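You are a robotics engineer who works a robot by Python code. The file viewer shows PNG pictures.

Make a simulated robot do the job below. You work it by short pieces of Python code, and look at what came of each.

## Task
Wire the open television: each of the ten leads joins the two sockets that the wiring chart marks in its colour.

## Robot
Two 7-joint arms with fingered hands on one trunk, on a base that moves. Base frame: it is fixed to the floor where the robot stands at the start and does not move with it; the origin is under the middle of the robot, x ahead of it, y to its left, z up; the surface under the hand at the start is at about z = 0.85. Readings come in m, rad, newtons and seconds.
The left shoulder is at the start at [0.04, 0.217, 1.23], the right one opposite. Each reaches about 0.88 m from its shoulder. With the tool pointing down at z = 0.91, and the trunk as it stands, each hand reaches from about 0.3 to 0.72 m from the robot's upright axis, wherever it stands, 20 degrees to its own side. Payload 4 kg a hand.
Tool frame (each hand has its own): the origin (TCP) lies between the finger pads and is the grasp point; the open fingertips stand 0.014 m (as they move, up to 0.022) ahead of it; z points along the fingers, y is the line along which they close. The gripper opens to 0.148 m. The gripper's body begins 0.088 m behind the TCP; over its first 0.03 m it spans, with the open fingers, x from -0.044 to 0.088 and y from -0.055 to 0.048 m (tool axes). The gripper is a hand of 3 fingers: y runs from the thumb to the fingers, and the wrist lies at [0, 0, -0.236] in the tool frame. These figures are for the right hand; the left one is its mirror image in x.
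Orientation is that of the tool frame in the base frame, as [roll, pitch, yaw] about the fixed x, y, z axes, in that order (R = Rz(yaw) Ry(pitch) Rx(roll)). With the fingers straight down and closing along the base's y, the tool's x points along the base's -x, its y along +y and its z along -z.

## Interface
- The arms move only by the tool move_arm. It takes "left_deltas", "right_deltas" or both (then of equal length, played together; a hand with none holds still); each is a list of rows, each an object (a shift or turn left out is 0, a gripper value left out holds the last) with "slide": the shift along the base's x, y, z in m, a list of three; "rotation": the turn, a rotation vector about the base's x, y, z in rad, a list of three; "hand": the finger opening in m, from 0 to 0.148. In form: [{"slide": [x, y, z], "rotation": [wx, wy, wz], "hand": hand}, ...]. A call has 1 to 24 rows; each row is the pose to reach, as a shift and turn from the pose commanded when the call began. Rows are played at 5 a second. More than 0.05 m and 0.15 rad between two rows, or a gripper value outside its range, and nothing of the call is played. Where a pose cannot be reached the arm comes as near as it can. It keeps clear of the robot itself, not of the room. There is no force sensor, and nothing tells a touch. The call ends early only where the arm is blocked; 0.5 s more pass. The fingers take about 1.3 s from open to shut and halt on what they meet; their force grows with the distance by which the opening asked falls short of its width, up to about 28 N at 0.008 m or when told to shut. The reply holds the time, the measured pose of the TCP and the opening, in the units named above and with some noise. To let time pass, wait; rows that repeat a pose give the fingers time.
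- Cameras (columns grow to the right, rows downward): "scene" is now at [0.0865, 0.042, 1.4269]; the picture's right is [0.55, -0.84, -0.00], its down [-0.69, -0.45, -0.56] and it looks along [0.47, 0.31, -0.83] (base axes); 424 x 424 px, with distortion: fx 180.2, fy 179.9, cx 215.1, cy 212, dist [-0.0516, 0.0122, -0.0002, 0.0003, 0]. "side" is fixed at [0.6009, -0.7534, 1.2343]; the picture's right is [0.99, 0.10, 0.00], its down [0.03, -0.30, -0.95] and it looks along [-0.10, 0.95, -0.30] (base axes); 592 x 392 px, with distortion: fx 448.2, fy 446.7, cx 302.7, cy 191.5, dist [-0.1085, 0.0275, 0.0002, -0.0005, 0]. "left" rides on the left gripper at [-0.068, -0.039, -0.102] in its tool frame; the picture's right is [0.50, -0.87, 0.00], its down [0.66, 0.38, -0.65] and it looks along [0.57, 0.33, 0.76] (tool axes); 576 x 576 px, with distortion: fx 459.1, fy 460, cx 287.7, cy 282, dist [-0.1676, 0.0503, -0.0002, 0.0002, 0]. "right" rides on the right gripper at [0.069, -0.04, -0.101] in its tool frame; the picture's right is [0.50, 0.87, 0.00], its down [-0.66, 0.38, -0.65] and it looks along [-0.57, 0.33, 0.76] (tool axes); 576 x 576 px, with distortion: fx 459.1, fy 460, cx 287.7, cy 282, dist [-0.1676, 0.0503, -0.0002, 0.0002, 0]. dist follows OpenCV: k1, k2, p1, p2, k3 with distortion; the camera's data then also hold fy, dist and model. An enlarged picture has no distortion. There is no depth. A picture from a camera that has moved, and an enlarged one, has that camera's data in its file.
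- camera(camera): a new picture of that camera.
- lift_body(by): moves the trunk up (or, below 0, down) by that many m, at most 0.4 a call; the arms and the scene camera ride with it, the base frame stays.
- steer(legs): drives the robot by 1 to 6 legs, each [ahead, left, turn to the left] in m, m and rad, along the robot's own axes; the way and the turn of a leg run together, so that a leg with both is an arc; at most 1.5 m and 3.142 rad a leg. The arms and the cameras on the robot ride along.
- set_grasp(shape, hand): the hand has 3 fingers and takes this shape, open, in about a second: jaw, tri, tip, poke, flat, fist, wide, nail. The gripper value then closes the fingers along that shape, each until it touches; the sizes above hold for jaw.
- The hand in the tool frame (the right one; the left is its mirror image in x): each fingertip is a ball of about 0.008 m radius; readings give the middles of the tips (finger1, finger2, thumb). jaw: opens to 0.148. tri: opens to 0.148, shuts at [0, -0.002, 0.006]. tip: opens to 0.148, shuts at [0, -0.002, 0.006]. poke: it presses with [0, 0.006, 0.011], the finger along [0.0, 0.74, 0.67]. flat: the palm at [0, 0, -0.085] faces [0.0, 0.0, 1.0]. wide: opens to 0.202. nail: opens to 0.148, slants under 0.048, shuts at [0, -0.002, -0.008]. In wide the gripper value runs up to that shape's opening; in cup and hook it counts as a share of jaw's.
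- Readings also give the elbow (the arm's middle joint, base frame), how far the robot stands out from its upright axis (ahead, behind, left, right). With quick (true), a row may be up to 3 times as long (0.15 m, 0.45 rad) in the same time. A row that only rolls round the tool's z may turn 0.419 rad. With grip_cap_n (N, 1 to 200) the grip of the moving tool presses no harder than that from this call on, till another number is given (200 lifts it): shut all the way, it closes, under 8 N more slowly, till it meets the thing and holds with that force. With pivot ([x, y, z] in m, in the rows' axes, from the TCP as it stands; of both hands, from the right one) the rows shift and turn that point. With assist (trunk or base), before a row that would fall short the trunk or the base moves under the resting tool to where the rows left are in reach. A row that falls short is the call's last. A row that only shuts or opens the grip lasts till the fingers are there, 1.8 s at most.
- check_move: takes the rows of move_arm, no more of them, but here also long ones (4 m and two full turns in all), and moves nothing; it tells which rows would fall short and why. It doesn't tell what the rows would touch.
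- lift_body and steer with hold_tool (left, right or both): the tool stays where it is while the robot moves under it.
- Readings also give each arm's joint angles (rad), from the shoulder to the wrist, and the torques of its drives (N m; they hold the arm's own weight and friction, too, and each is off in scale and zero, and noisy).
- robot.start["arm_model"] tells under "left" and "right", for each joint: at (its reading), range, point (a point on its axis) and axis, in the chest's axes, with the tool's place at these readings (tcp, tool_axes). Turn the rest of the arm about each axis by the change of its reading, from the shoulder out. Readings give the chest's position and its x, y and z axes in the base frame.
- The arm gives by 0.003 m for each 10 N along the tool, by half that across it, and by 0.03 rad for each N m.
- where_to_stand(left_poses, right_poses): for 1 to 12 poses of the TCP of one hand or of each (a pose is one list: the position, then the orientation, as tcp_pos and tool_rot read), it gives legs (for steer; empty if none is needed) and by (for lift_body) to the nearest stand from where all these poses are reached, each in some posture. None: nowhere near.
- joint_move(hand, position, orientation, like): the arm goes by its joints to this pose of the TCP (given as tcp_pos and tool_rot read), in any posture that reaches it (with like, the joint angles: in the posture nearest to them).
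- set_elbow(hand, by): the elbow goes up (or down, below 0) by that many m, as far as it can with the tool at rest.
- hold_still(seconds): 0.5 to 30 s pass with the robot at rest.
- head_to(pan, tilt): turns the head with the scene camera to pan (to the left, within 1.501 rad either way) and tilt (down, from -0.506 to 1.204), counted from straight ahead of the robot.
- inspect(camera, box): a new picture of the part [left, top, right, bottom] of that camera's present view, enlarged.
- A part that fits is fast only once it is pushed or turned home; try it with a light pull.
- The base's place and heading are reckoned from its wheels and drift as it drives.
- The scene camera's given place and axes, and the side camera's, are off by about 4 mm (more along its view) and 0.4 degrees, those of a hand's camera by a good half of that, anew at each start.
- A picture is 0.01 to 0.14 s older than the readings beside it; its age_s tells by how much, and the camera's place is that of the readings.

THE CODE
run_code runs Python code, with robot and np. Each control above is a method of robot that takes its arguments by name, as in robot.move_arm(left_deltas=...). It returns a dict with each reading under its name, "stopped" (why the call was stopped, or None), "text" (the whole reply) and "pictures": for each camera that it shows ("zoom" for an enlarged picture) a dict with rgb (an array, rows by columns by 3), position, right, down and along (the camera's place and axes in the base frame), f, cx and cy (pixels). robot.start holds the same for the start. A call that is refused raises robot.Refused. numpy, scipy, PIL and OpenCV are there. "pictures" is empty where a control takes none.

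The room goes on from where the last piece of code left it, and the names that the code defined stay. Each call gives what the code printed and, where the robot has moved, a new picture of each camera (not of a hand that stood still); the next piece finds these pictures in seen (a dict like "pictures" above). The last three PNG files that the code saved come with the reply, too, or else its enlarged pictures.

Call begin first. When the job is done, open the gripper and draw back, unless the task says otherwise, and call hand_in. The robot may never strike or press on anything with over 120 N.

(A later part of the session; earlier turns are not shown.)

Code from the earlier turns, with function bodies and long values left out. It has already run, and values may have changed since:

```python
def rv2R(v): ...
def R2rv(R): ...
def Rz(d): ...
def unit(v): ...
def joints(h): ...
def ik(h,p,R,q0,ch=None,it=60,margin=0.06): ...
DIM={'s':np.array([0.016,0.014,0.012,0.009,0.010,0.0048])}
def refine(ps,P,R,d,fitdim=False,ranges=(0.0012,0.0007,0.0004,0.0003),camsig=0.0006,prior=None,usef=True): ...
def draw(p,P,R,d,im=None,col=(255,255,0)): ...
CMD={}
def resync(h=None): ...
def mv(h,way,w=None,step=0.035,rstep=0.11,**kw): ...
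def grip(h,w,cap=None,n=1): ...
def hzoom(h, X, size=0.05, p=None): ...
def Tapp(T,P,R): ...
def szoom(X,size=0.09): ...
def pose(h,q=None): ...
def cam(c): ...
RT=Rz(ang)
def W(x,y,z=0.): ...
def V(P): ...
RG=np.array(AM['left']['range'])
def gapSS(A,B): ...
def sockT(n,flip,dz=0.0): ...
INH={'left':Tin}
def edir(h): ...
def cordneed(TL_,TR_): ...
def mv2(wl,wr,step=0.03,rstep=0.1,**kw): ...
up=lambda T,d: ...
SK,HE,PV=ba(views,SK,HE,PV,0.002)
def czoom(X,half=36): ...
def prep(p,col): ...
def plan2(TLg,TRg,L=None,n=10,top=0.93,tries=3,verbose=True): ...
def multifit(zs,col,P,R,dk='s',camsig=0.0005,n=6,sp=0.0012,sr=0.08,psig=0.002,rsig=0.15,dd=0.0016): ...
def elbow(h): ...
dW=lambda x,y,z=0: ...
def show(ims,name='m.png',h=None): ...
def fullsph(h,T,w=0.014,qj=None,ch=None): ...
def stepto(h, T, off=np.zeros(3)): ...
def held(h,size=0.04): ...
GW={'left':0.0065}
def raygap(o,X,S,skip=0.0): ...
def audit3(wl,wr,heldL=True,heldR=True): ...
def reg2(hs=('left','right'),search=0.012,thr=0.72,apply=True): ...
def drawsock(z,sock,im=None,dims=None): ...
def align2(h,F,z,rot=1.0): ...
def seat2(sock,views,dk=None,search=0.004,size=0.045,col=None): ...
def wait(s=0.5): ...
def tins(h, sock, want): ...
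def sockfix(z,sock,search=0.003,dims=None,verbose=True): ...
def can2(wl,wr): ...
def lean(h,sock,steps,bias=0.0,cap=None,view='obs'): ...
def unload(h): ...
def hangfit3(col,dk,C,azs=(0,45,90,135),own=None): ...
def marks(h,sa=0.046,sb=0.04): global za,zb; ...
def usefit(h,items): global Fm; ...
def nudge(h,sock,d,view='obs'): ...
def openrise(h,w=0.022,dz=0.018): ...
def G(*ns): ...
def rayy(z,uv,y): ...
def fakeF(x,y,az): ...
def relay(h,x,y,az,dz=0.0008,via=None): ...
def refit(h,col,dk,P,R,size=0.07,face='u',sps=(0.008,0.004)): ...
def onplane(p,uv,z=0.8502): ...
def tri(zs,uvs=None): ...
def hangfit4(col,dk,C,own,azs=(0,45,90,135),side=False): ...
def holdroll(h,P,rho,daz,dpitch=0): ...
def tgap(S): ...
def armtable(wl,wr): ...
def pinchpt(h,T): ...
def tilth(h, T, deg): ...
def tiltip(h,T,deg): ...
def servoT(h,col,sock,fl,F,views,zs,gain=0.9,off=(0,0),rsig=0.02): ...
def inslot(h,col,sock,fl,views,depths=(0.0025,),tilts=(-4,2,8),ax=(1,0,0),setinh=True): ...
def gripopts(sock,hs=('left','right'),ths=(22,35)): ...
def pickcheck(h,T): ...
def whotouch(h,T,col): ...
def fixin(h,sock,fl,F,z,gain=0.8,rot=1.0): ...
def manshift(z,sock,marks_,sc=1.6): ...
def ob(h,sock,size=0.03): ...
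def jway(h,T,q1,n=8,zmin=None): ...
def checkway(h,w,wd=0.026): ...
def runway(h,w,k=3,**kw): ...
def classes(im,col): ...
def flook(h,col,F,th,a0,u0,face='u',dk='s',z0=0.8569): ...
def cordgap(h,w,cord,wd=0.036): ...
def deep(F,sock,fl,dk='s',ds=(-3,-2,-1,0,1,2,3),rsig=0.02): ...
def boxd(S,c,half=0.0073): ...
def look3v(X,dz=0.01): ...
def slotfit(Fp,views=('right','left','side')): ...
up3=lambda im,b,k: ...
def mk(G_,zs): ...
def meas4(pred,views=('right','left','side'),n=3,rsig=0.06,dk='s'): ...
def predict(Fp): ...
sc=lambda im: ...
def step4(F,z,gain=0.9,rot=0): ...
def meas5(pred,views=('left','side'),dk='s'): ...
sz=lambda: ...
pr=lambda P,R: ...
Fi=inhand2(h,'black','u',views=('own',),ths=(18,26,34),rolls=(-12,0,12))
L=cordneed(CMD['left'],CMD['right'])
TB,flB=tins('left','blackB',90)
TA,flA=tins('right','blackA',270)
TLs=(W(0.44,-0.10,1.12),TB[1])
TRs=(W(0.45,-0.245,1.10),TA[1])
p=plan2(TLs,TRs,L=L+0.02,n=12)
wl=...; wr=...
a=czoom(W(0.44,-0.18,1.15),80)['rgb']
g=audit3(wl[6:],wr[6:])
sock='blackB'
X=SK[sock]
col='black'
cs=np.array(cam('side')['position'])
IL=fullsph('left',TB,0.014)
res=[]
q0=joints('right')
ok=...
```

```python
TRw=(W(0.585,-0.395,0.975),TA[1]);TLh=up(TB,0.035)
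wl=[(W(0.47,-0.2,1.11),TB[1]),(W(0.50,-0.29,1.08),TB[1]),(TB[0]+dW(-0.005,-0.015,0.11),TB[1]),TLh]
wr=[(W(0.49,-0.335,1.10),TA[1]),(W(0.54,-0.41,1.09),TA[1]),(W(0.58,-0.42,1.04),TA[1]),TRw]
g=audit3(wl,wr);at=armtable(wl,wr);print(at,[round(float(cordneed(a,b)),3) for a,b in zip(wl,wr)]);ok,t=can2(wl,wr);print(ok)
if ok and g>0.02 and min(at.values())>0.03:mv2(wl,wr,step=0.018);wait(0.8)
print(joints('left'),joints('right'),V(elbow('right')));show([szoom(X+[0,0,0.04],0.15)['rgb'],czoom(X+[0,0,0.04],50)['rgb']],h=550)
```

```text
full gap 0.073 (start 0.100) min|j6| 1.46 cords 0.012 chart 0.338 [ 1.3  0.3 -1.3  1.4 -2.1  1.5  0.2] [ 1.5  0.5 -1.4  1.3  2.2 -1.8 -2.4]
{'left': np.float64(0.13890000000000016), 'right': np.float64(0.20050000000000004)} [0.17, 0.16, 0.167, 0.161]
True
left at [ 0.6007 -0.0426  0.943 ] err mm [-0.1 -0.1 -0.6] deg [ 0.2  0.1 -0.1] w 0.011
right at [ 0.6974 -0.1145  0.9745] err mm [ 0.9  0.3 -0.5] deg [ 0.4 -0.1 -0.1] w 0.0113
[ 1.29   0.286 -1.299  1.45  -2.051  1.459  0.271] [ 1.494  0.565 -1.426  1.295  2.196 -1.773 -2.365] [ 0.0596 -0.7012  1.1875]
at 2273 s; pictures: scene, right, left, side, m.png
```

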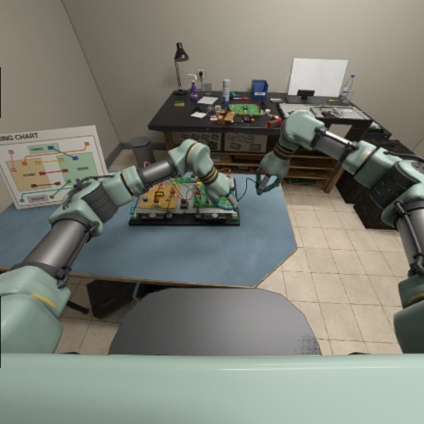

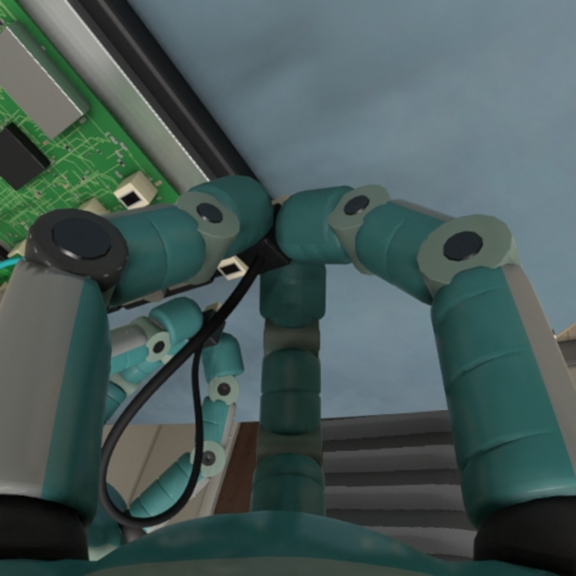

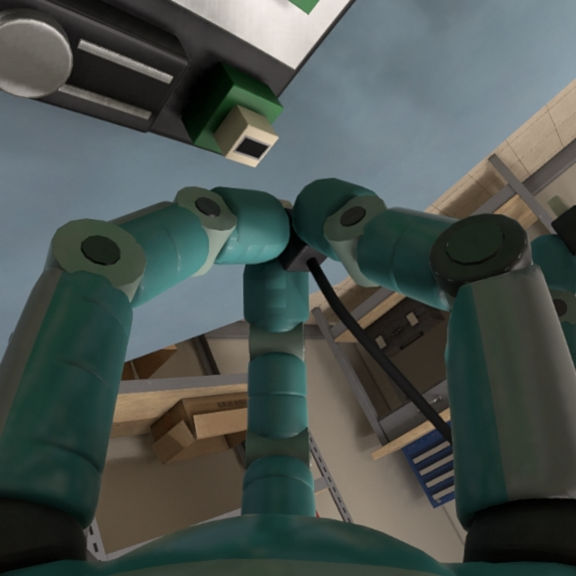

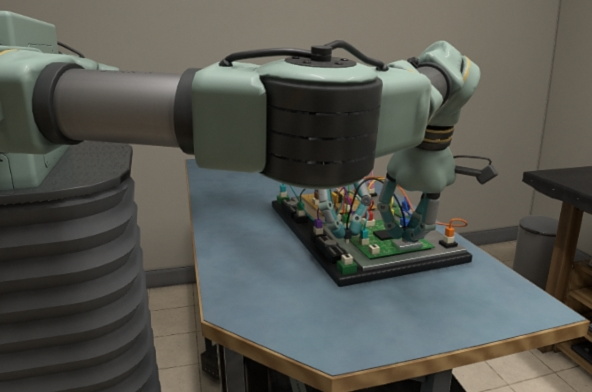

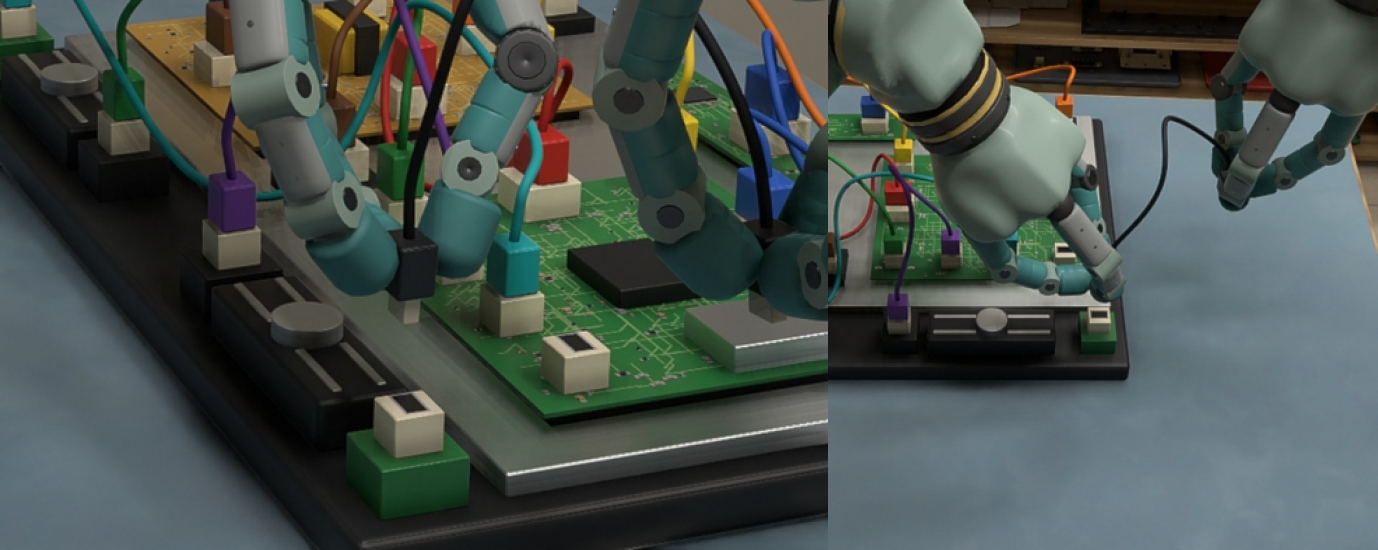

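```python
h='left';fl=flB;reg2();stepto(h,up(TB,0.018))
def getz(v,dz=0.008):
    z=szoom(X+[0,0,dz],0.03) if v=='side' else czoom(X+[0,0,dz],14) if v=='scene' else hzoom(v,X+[0,0,dz],0.05)
    return sockfix(z,sock,0.006 if v=='scene' else 0.004)
def meas4(pred,views,n=3,rsig=0.06,dk='s',dz=0.008):
    zs=[getz(v,dz) for v in views]
    c=[multifit(zs,col,pred[0]+dW(*d),pred[1],dk,n=n,psig=0.002,rsig=rsig,camsig=0.0004,sr=0.04) for d in((0,0,0),(0,0,0.0012),(0,0,-0.0012))]
    G_=mk(max(c,key=lambda f:f['inl']),zs);G_['tool']=pose(h);print([f['inl'] for f in c],'tip',(RT.T@G_['e']*1000).round(1),'rot',np.degrees(RT.T@G_['rv']).round(1),[(z['sh']*1000).round(1).tolist() for z in zs],(G_['off']*1000).round(1).tolist())
    G_['ims']=[drawsock(z,sock,im) for z,im in zip(zs,G_['ims'])];G_['raw']=[z['rgb'] for z in zs];return G_
def mk(G_,zs):
    G_['zs']=zs;G_['tip']=G_['P']+0.008*G_['R'][:,0];G_['e']=G_['tip']-SK[sock];G_['rv']=R2rv(G_['R']@sockT(sock,fl)[1].T);return G_
views=('left','side','scene','right');F=meas4(Tapp(pose(h),*INH[h]),views,dz=0.012,rsig=0.1)
show([F['ims'][0],sc(F['ims'][1]),F['ims'][2],F['ims'][3]],h=480)
```

```text
reg2 ['l:blackB', 'r:blackB', 'r:blackA'] shift [-1.   1.3] yaw -0.05 res 0.4
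[128, 134, 127] tip [-0.1 -0.5 10.6] rot [1.3 1.4 3.1] [[-0.7, 0.1], [0.0, 0.3], [-0.3, 1.3], [0.5, 0.9]] [[-0.4, -4.6, -3.1], [-0.2, 3.8, -1.9], [0.8, 0.1, -0.5], [-0.7, 0.3, -0.5]]
at 2274 s; pictures: scene, left, side, m.png
```

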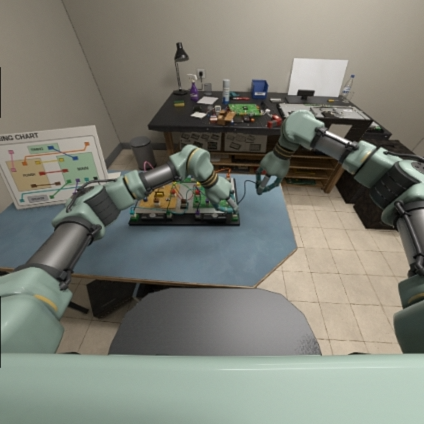

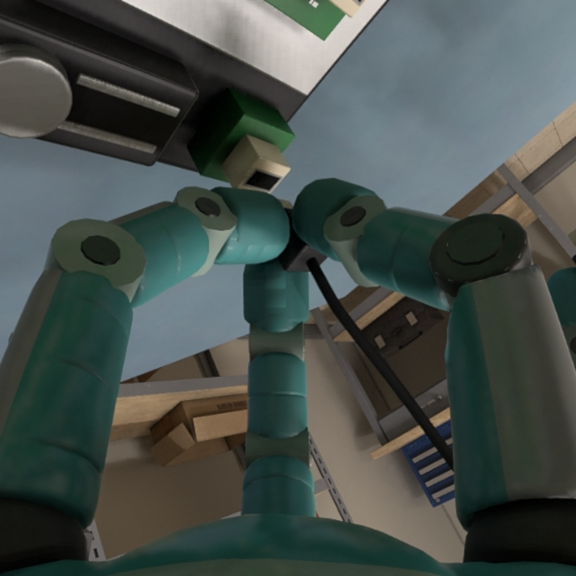

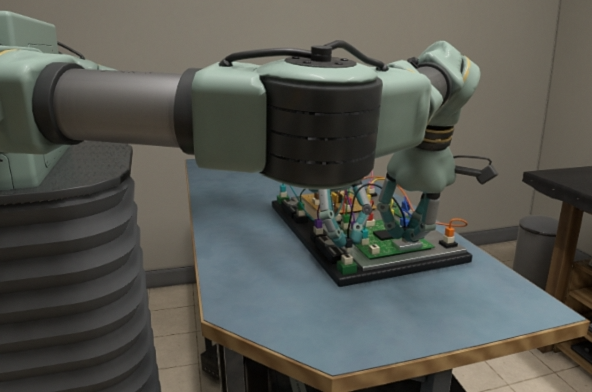

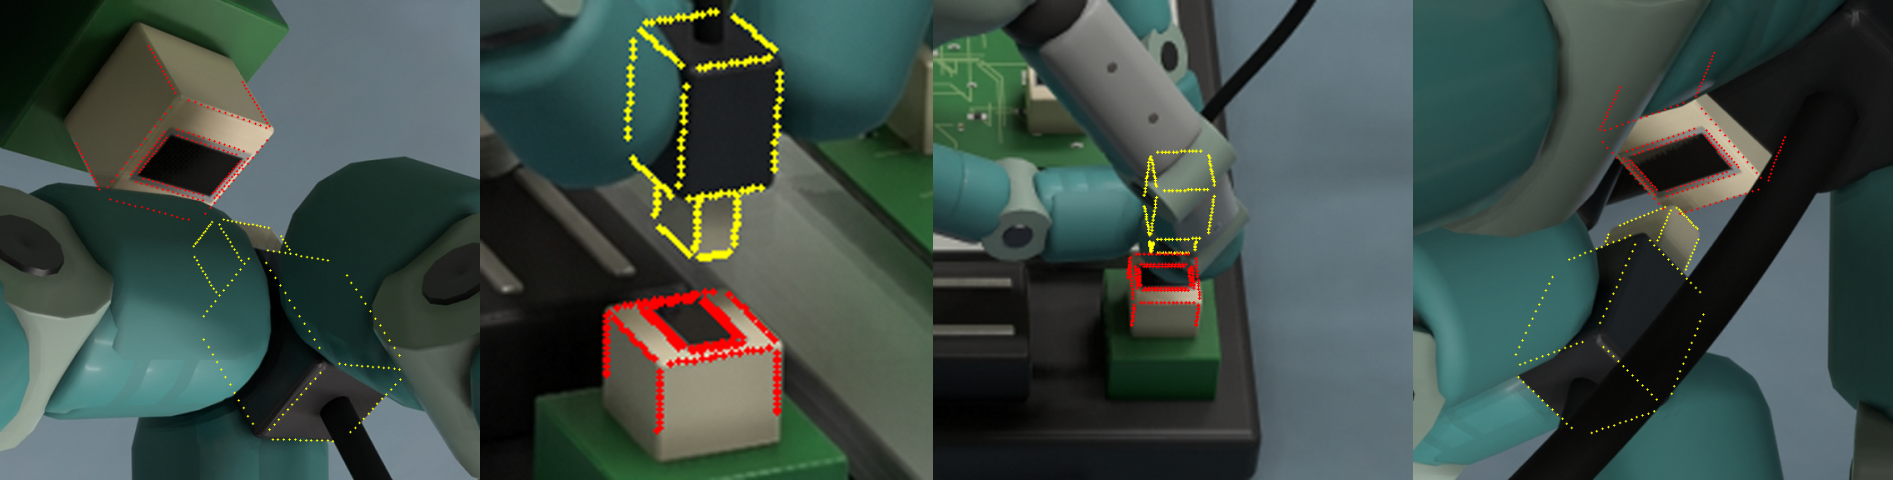

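```python
def meas5(pred,views,dk='s',rs=0.006):
    zs=[getz(v) for v in views]
    for z in zs:prep(z,col)
    P0,R0=pred;pr=lambda P_,R_:np.r_[(P_-P0)/0.0008,R2rv(R_@R0.T)/rs]
    c=[refine(zs,P0+dW(*d)*1e-3,R0,DIM[dk],camsig=0.0003,prior=pr,ranges=(0.0009,0.0006,0.0004,0.0003)) for d in((0,0,0),(0,0,.8),(0,0,-.8),(.7,0,0),(-.7,0,0),(0,.7,0),(0,-.7,0))]
    G_=mk(max(c,key=lambda f:f['inl']-3*np.linalg.norm(f['P']-P0)*1e3),zs);G_['tool']=pose(h)
    print([f['inl'] for f in c],'tip',(RT.T@G_['e']*1000).round(1),'pred',(RT.T@(P0+0.008*R0[:,0]-X)*1000).round(1),'rot',np.degrees(RT.T@G_['rv']).round(1),(G_['off']*1000).round(1).tolist())
    G_['ims']=[drawsock(z,sock,draw(z,G_['P']+o,G_['R'],DIM[dk])) for z,o in zip(zs,G_['off'])];G_['raw']=[z['rgb'] for z in zs];return G_
views=('left','side','right');F=meas4((F['P'],F['R']),views,dz=0.01,rsig=0.05,n=1)
align2(h,F,0.0045,rot=0.7);F=meas5(predict(F),views,rs=0.02);show([F['ims'][0],sc(F['ims'][1]),sc(F['raw'][1]),F['ims'][2]],h=480)
```

```text
[132, 125, 128] tip [-0.3  0.  10.4] rot [2.8 1.3 2.6] [[-0.6, 0.1], [0.0, 0.3], [0.5, 0.8]] [[-0.5, -4.6, -3.0], [0.2, 4.9, -2.2], [0.3, -0.3, 0.5]]
[129, 128, 112, 118, 129, 123, 130] tip [-0.2 -1.4  4.2] pred [-0.  -0.5  3.9] rot [0.6 0.9 1.9] [[-0.5, -4.5, -2.8], [0.1, 4.1, -1.9], [0.8, -0.5, 0.8]]
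at 2275 s; pictures: scene, left, side, m.png
```

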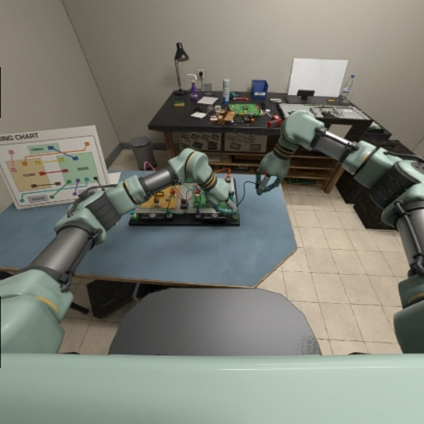

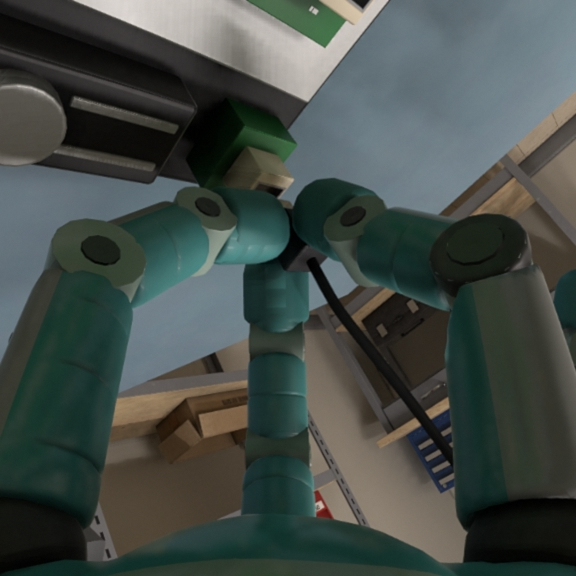

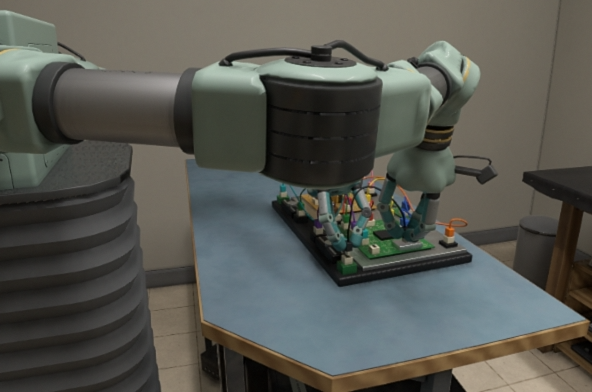

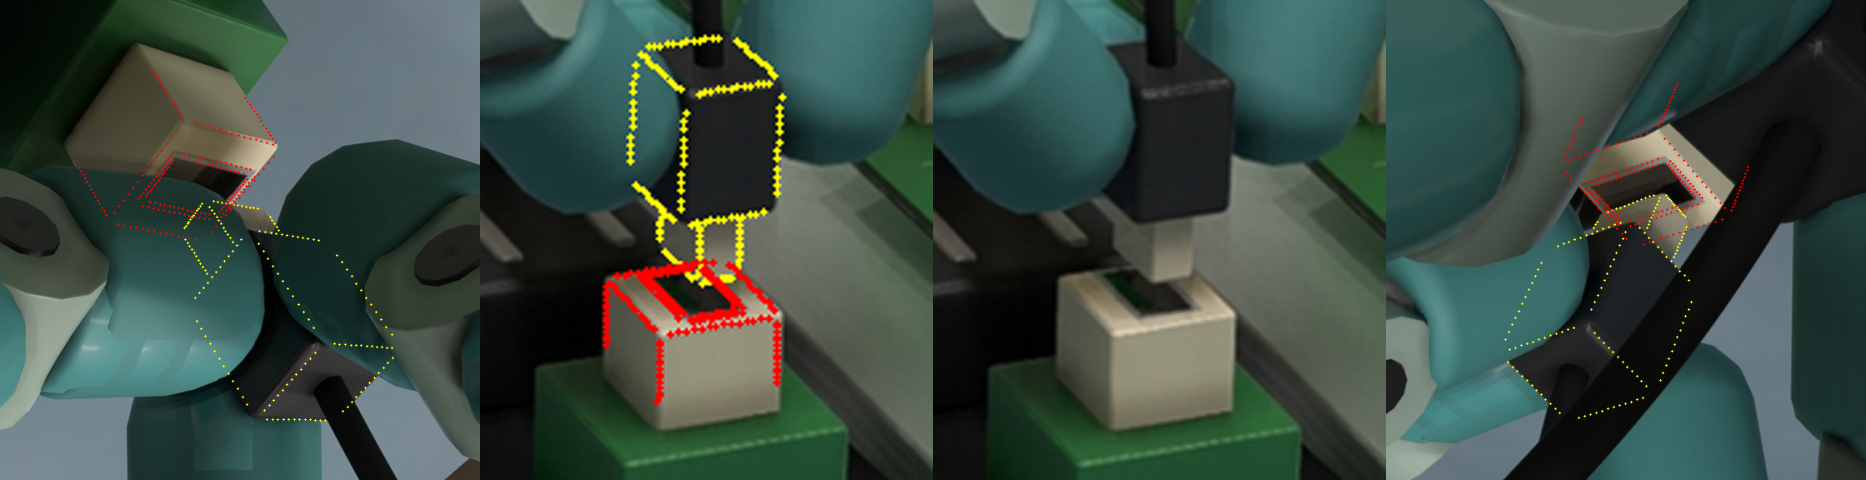

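```python
resync(h);nudge(h,sock,(0.0001,0.0013,-0.0026));F=meas5(predict(F),views);show([F['ims'][0],sc(F['ims'][1]),sc(F['raw'][1]),F['ims'][2]],h=480)
```

```text
tool above seat 9.9 true lag 0.2 lat [1.1 0.1]
[129, 140, 136, 128, 140, 129, 142] tip [0.4 0.  1.5] pred [ 1.1 -0.   1.8] rot [0.6 1.  2. ] [[0.4, 1.4, 0.6], [0.0, 4.8, -2.1], [0.7, -0.7, 1.0]]
at 2276 s; pictures: scene, side, m.png
```

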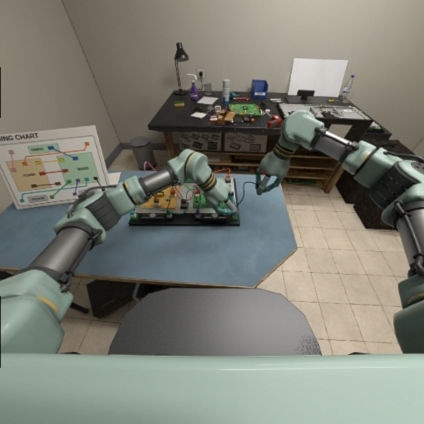

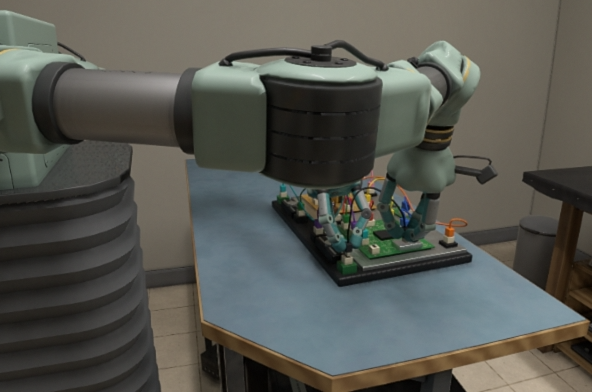

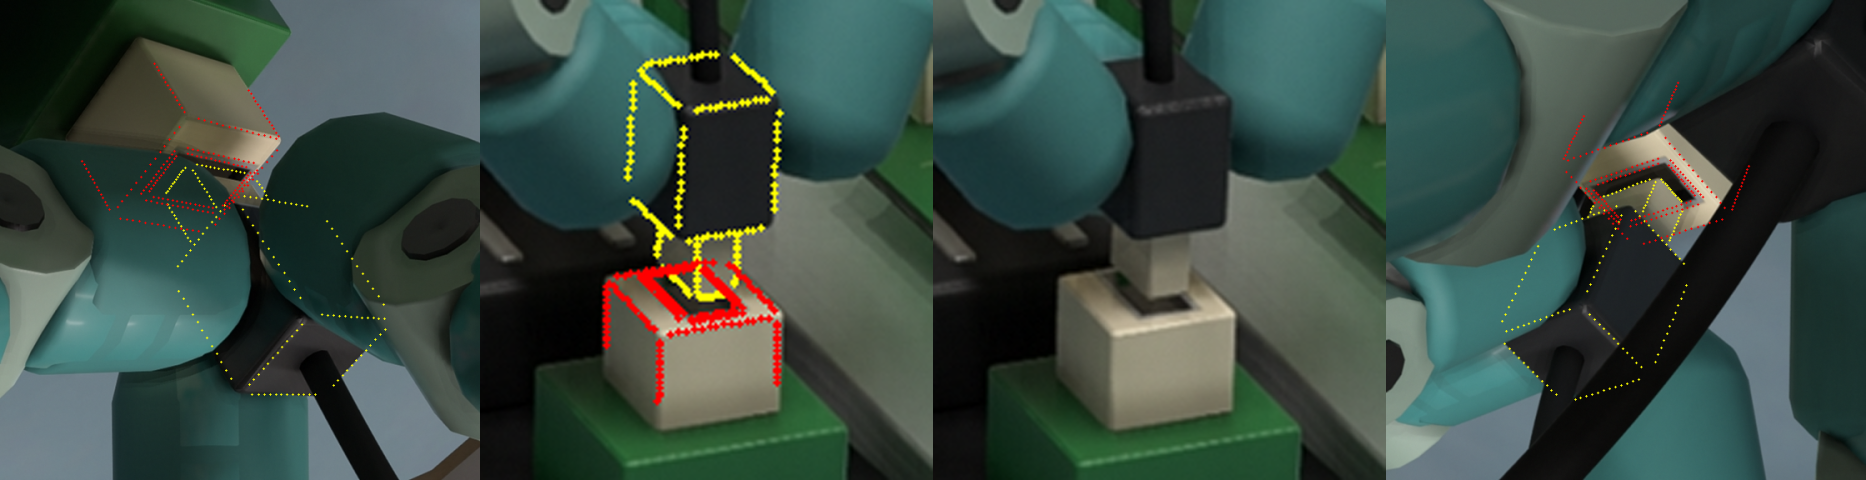

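```python
sz=lambda:sc(szoom(X+[0,0,0.008],0.03)['rgb'])
a=nudge(h,sock,(-0.0003,0,-0.0018));s1=sz();b=nudge(h,sock,(0,0,-0.0015));show([a,s1,b,sz()],h=480)
```

```text
tool above seat 9.4 true lag 1.5 lat [0.1 1.7]
tool above seat 7.4 true lag 1.0 lat [-0.  -0.9]
at 2278 s; pictures: scene, left, side, m.png
```

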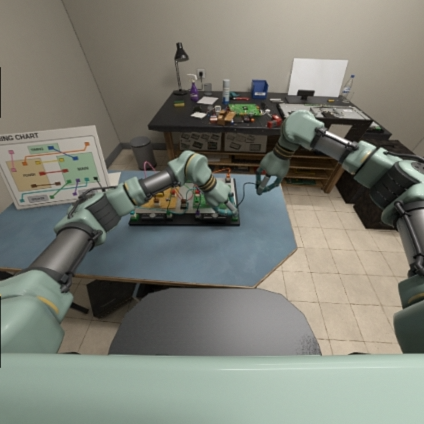

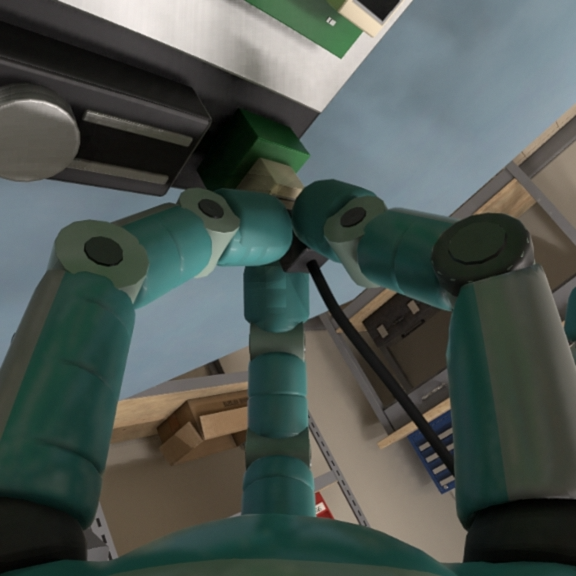

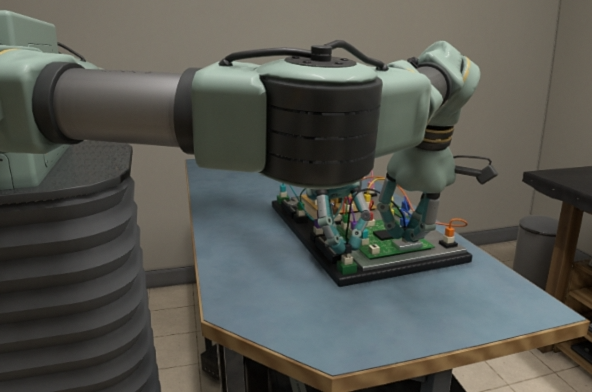

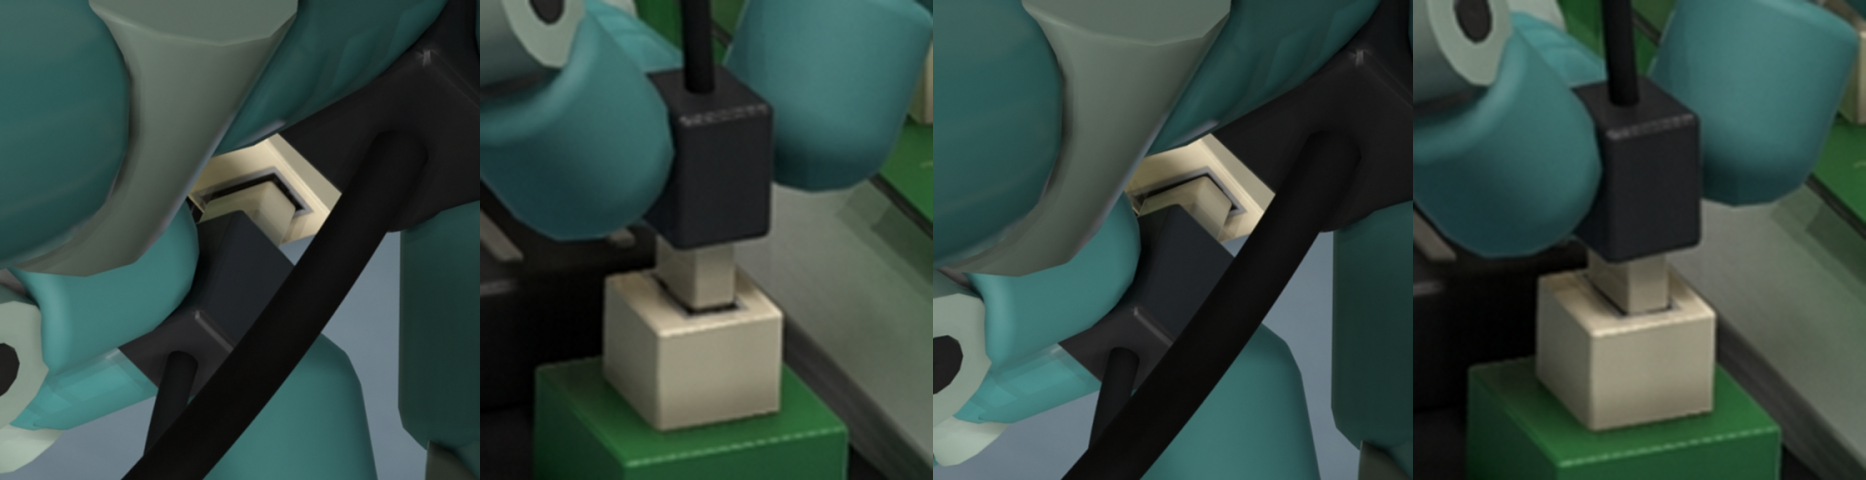

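```python
grip(h,GW[h],cap=12);ims=[]
for s,b in((0.0015,0.0003),(0.0015,0.0003),(0.0015,0.0001)):lean(h,sock,(s,),bias=b);ims.append(sz())
show(ims,h=480)
```

```text
tool above seat 5.6 true lag 0.7 lat [0.9 0.8] [-4.7  2.3  1.8]
tool above seat 5.3 true lag 1.9 lat [1.3 1.2] [-4.7  2.3  1.8]
tool above seat 5.3 true lag 3.4 lat [-0.5  2.8] [-4.7  2.3  1.8]
at 2282 s; pictures: scene, side, m.png
```

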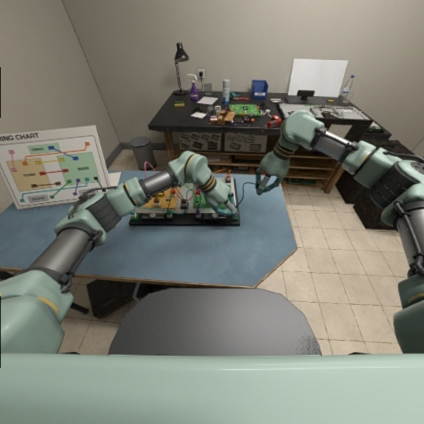

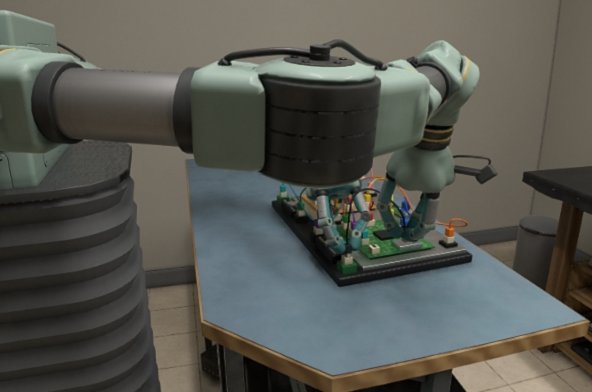

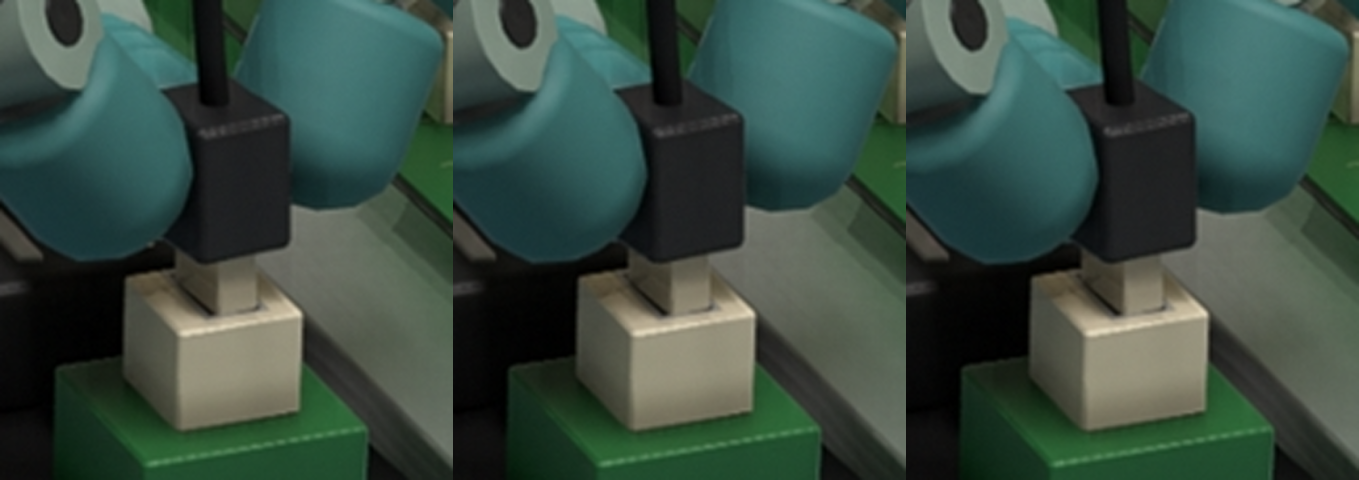

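```python
nudge(h,sock,(0.0,0.0014,0.0));F=meas5(predict(F),views,rs=0.05);show([F['ims'][0],sc(F['ims'][1]),sc(F['raw'][1]),F['ims'][2]],h=480)
```

```text
tool above seat 5.1 true lag 3.2 lat [-0.4  1.6]
[88, 83, 79, 105, 88, 75, 83] tip [-0.   0.4 -1.9] pred [-1.4  2.2 -3.3] rot [-3.5  0.5  3.5] [[-0.2, -0.4, -0.6], [0.5, 5.1, -2.2], [-2.3, 0.8, -1.7]]
at 2284 s; pictures: scene, side, m.png
```

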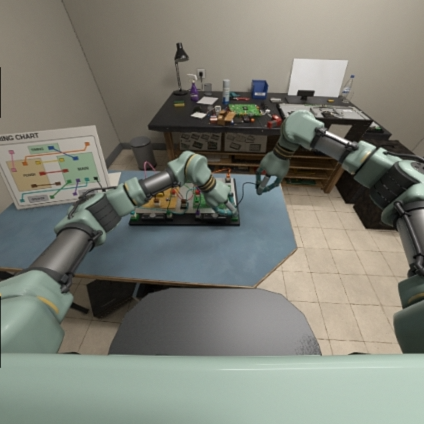

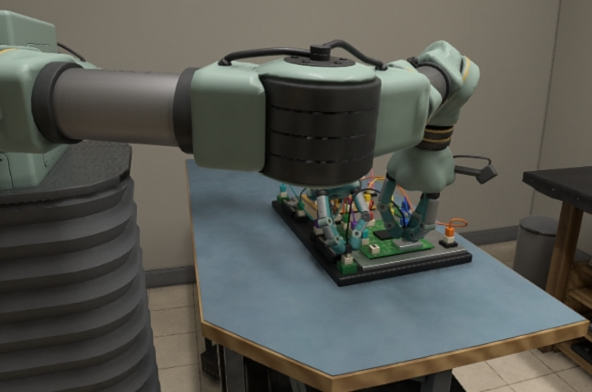

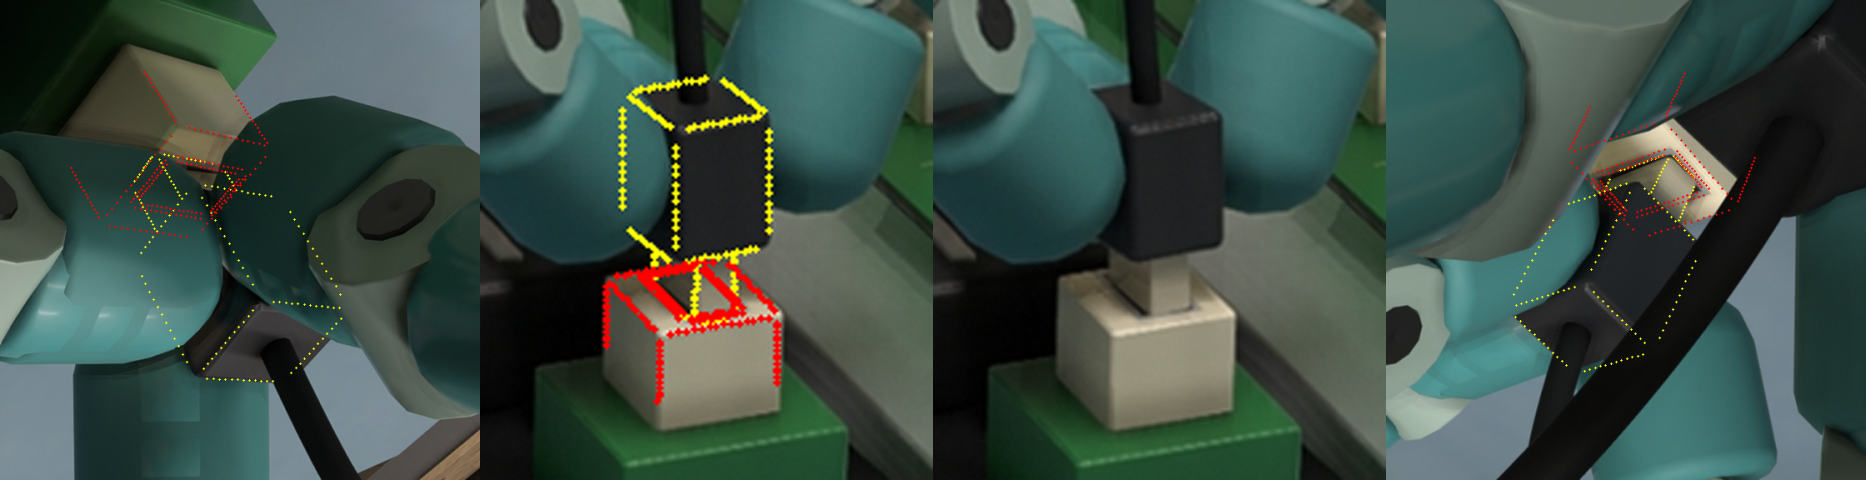

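```python
tip=F['tip'];Rr=rv2R(dW(np.radians(4),0,np.radians(-2)));Pn=tip+Rr@(CMD[h][0]+[0,0,0.002]-tip)+dW(0,0.0008)
mv(h,[(Pn,Rr@CMD[h][1])],step=0.003,rstep=0.04,verbose=False,blend=0);wait(0.5);nudge(h,sock,(0,0,0));F=meas5((F['P'],F['R']),views,rs=0.05);ims=[sc(F['raw'][1]),F['ims'][2]]
for s in(0.0015,0.0015):lean(h,sock,(s,));ims.append(sz())
show(ims,h=480)
```

```text
tool above seat 5.8 true lag 1.2 lat [-0.8  1.5]
[113, 102, 93, 106, 96, 78, 95] tip [ 0.3  0.4 -1.4] pred [-0.   0.4 -1.9] rot [ 1.4 -1.7  2.9] [[-0.6, -3.2, -2.0], [0.0, 7.9, -3.8], [0.0, 0.2, -0.2]]
tool above seat 5.5 true lag 2.4 lat [-0.7  1.6] [-4.8  2.5  2.4]
tool above seat 5.1 true lag 3.5 lat [-0.9  1.8] [-4.8  2.5  2.4]
at 2289 s; pictures: scene, left, side, m.png
```

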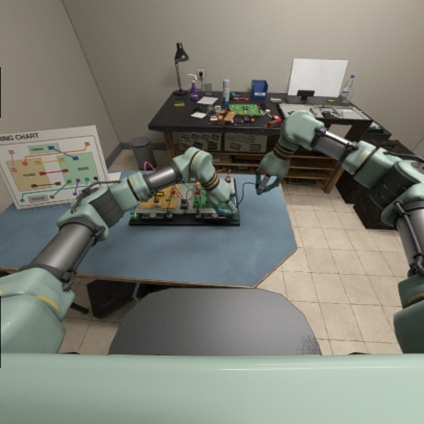

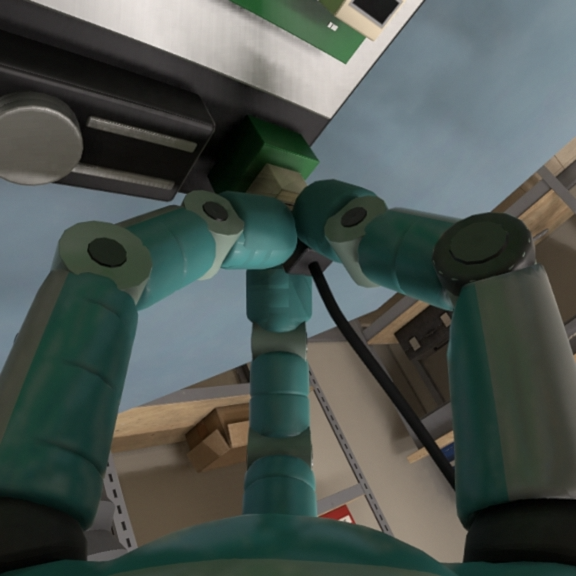

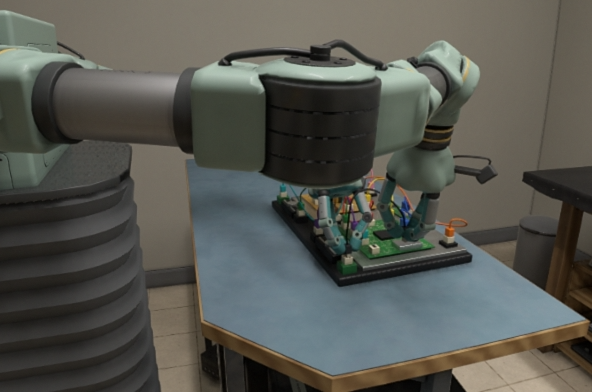

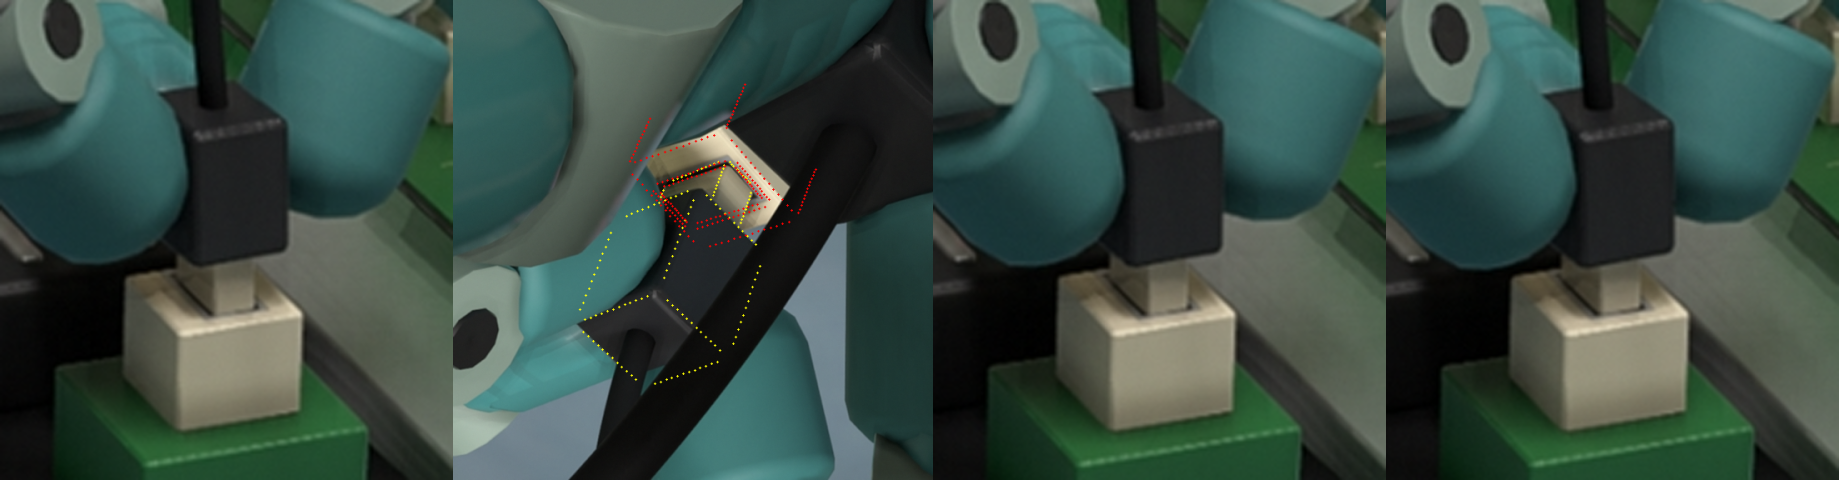

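```python
ims=[]
for s,b in((0.001,-0.0005),(0.001,0),(0.001,0)):lean(h,sock,(s,),bias=b);ims.append(sz())
show(ims,h=480)
```

```text
tool above seat 3.2 true lag 2.6 lat [-0.5  1. ] [-4.8  2.5  2.4]
tool above seat 2.8 true lag 3.2 lat [-0.2  1.1] [-4.8  2.5  2.4]
tool above seat 2.5 true lag 3.9 lat [-0.6  0.6] [-4.8  2.5  2.4]
at 2293 s; pictures: scene, side, m.png
```

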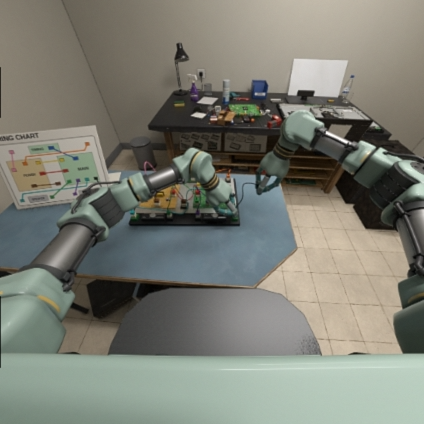

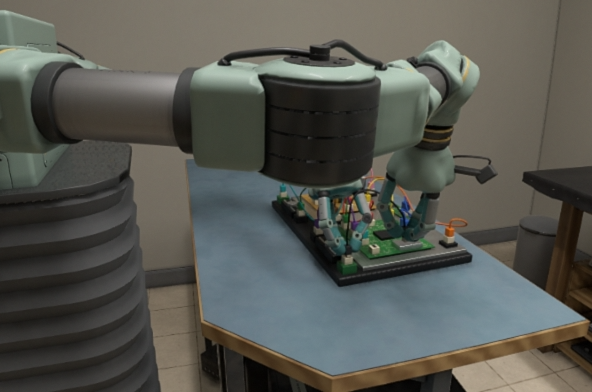

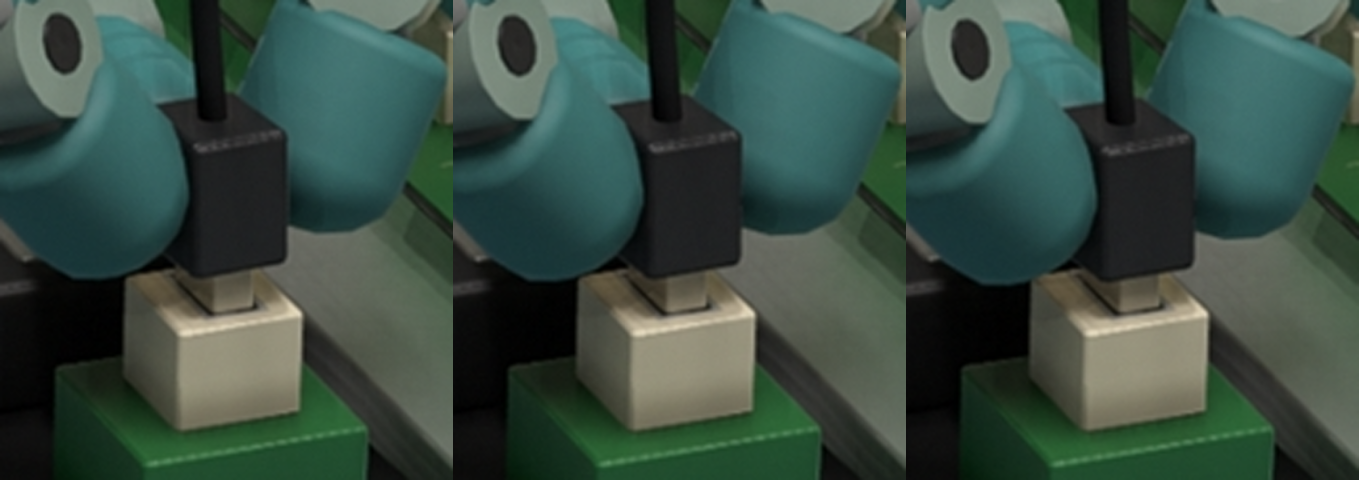

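```python
ims=[]
for s,b in((0.0015,0),(0.002,0),(0.002,0)):lean(h,sock,(s,),bias=b);ims.append(sz())
show(ims,h=480)
```

```text
tool above seat 0.6 true lag 3.5 lat [-0.2 -0. ] [-4.8  2.5  2.4]
tool above seat -1.4 true lag 3.5 lat [-0.5  1.4] [-3.6  2.   0.7]
tool above seat -1.9 true lag 5.0 lat [-0.7  1.5] [-4.   1.7  2.2]
at 2297 s; pictures: scene, left, side, m.png
```

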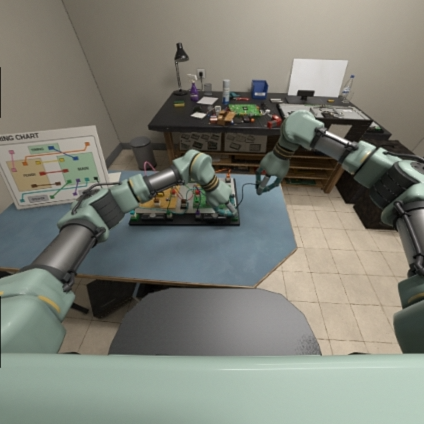

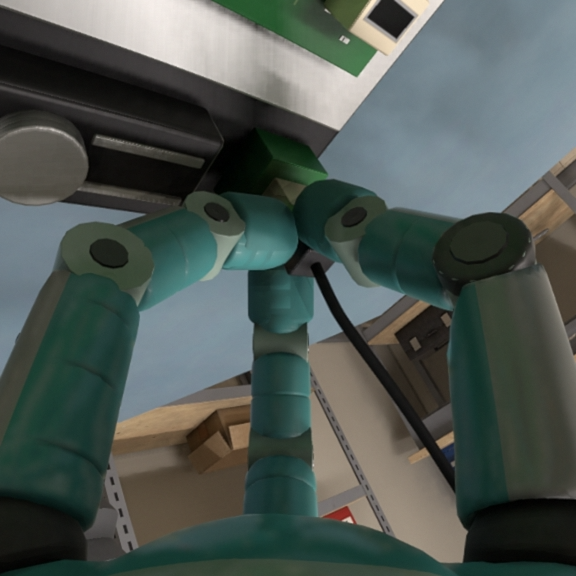

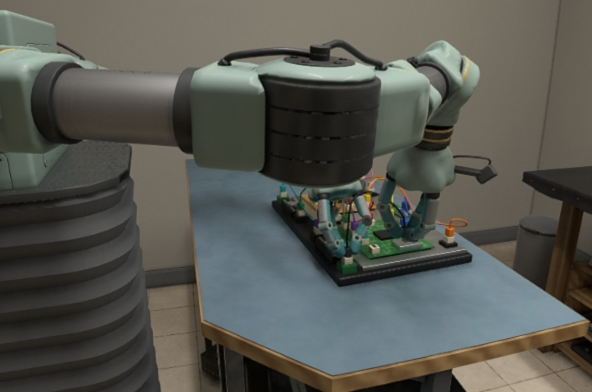

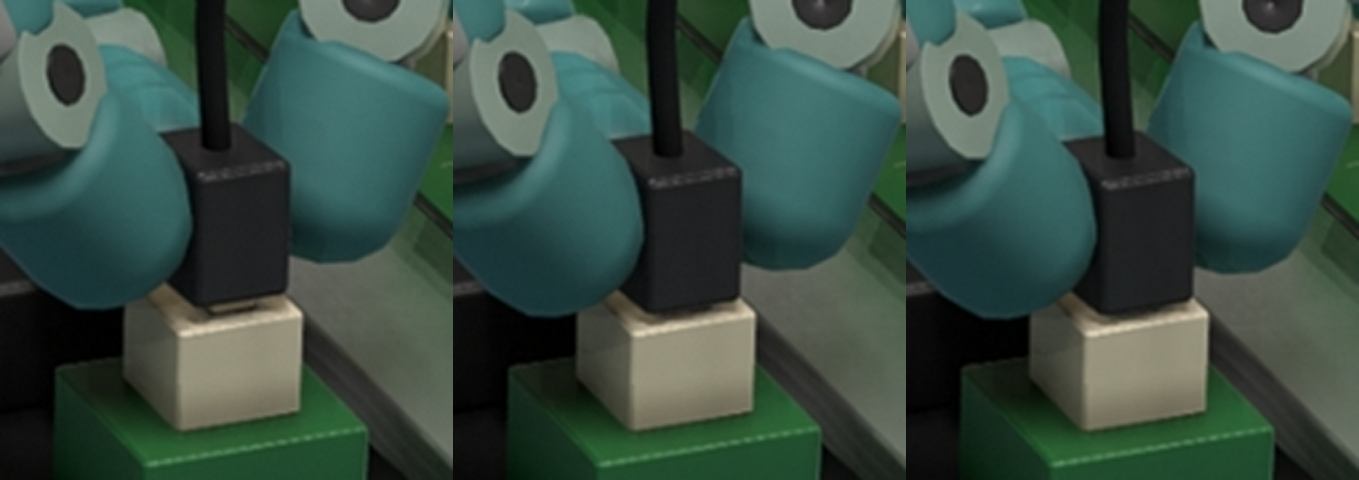

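```python
openrise(h,w=0.023,dz=0.022);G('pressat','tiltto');S=seat2('blackB',('left','side','right'));show([S['ims'][0],sz(),S['ims'][2]],h=550)
```

```text
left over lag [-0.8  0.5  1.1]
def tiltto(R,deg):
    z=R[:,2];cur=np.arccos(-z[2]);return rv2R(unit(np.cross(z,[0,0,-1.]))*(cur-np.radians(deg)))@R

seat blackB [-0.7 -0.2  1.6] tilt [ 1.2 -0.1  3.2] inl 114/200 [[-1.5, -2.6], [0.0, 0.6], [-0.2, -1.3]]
at 2303 s; pictures: scene, left, side, m.png
```

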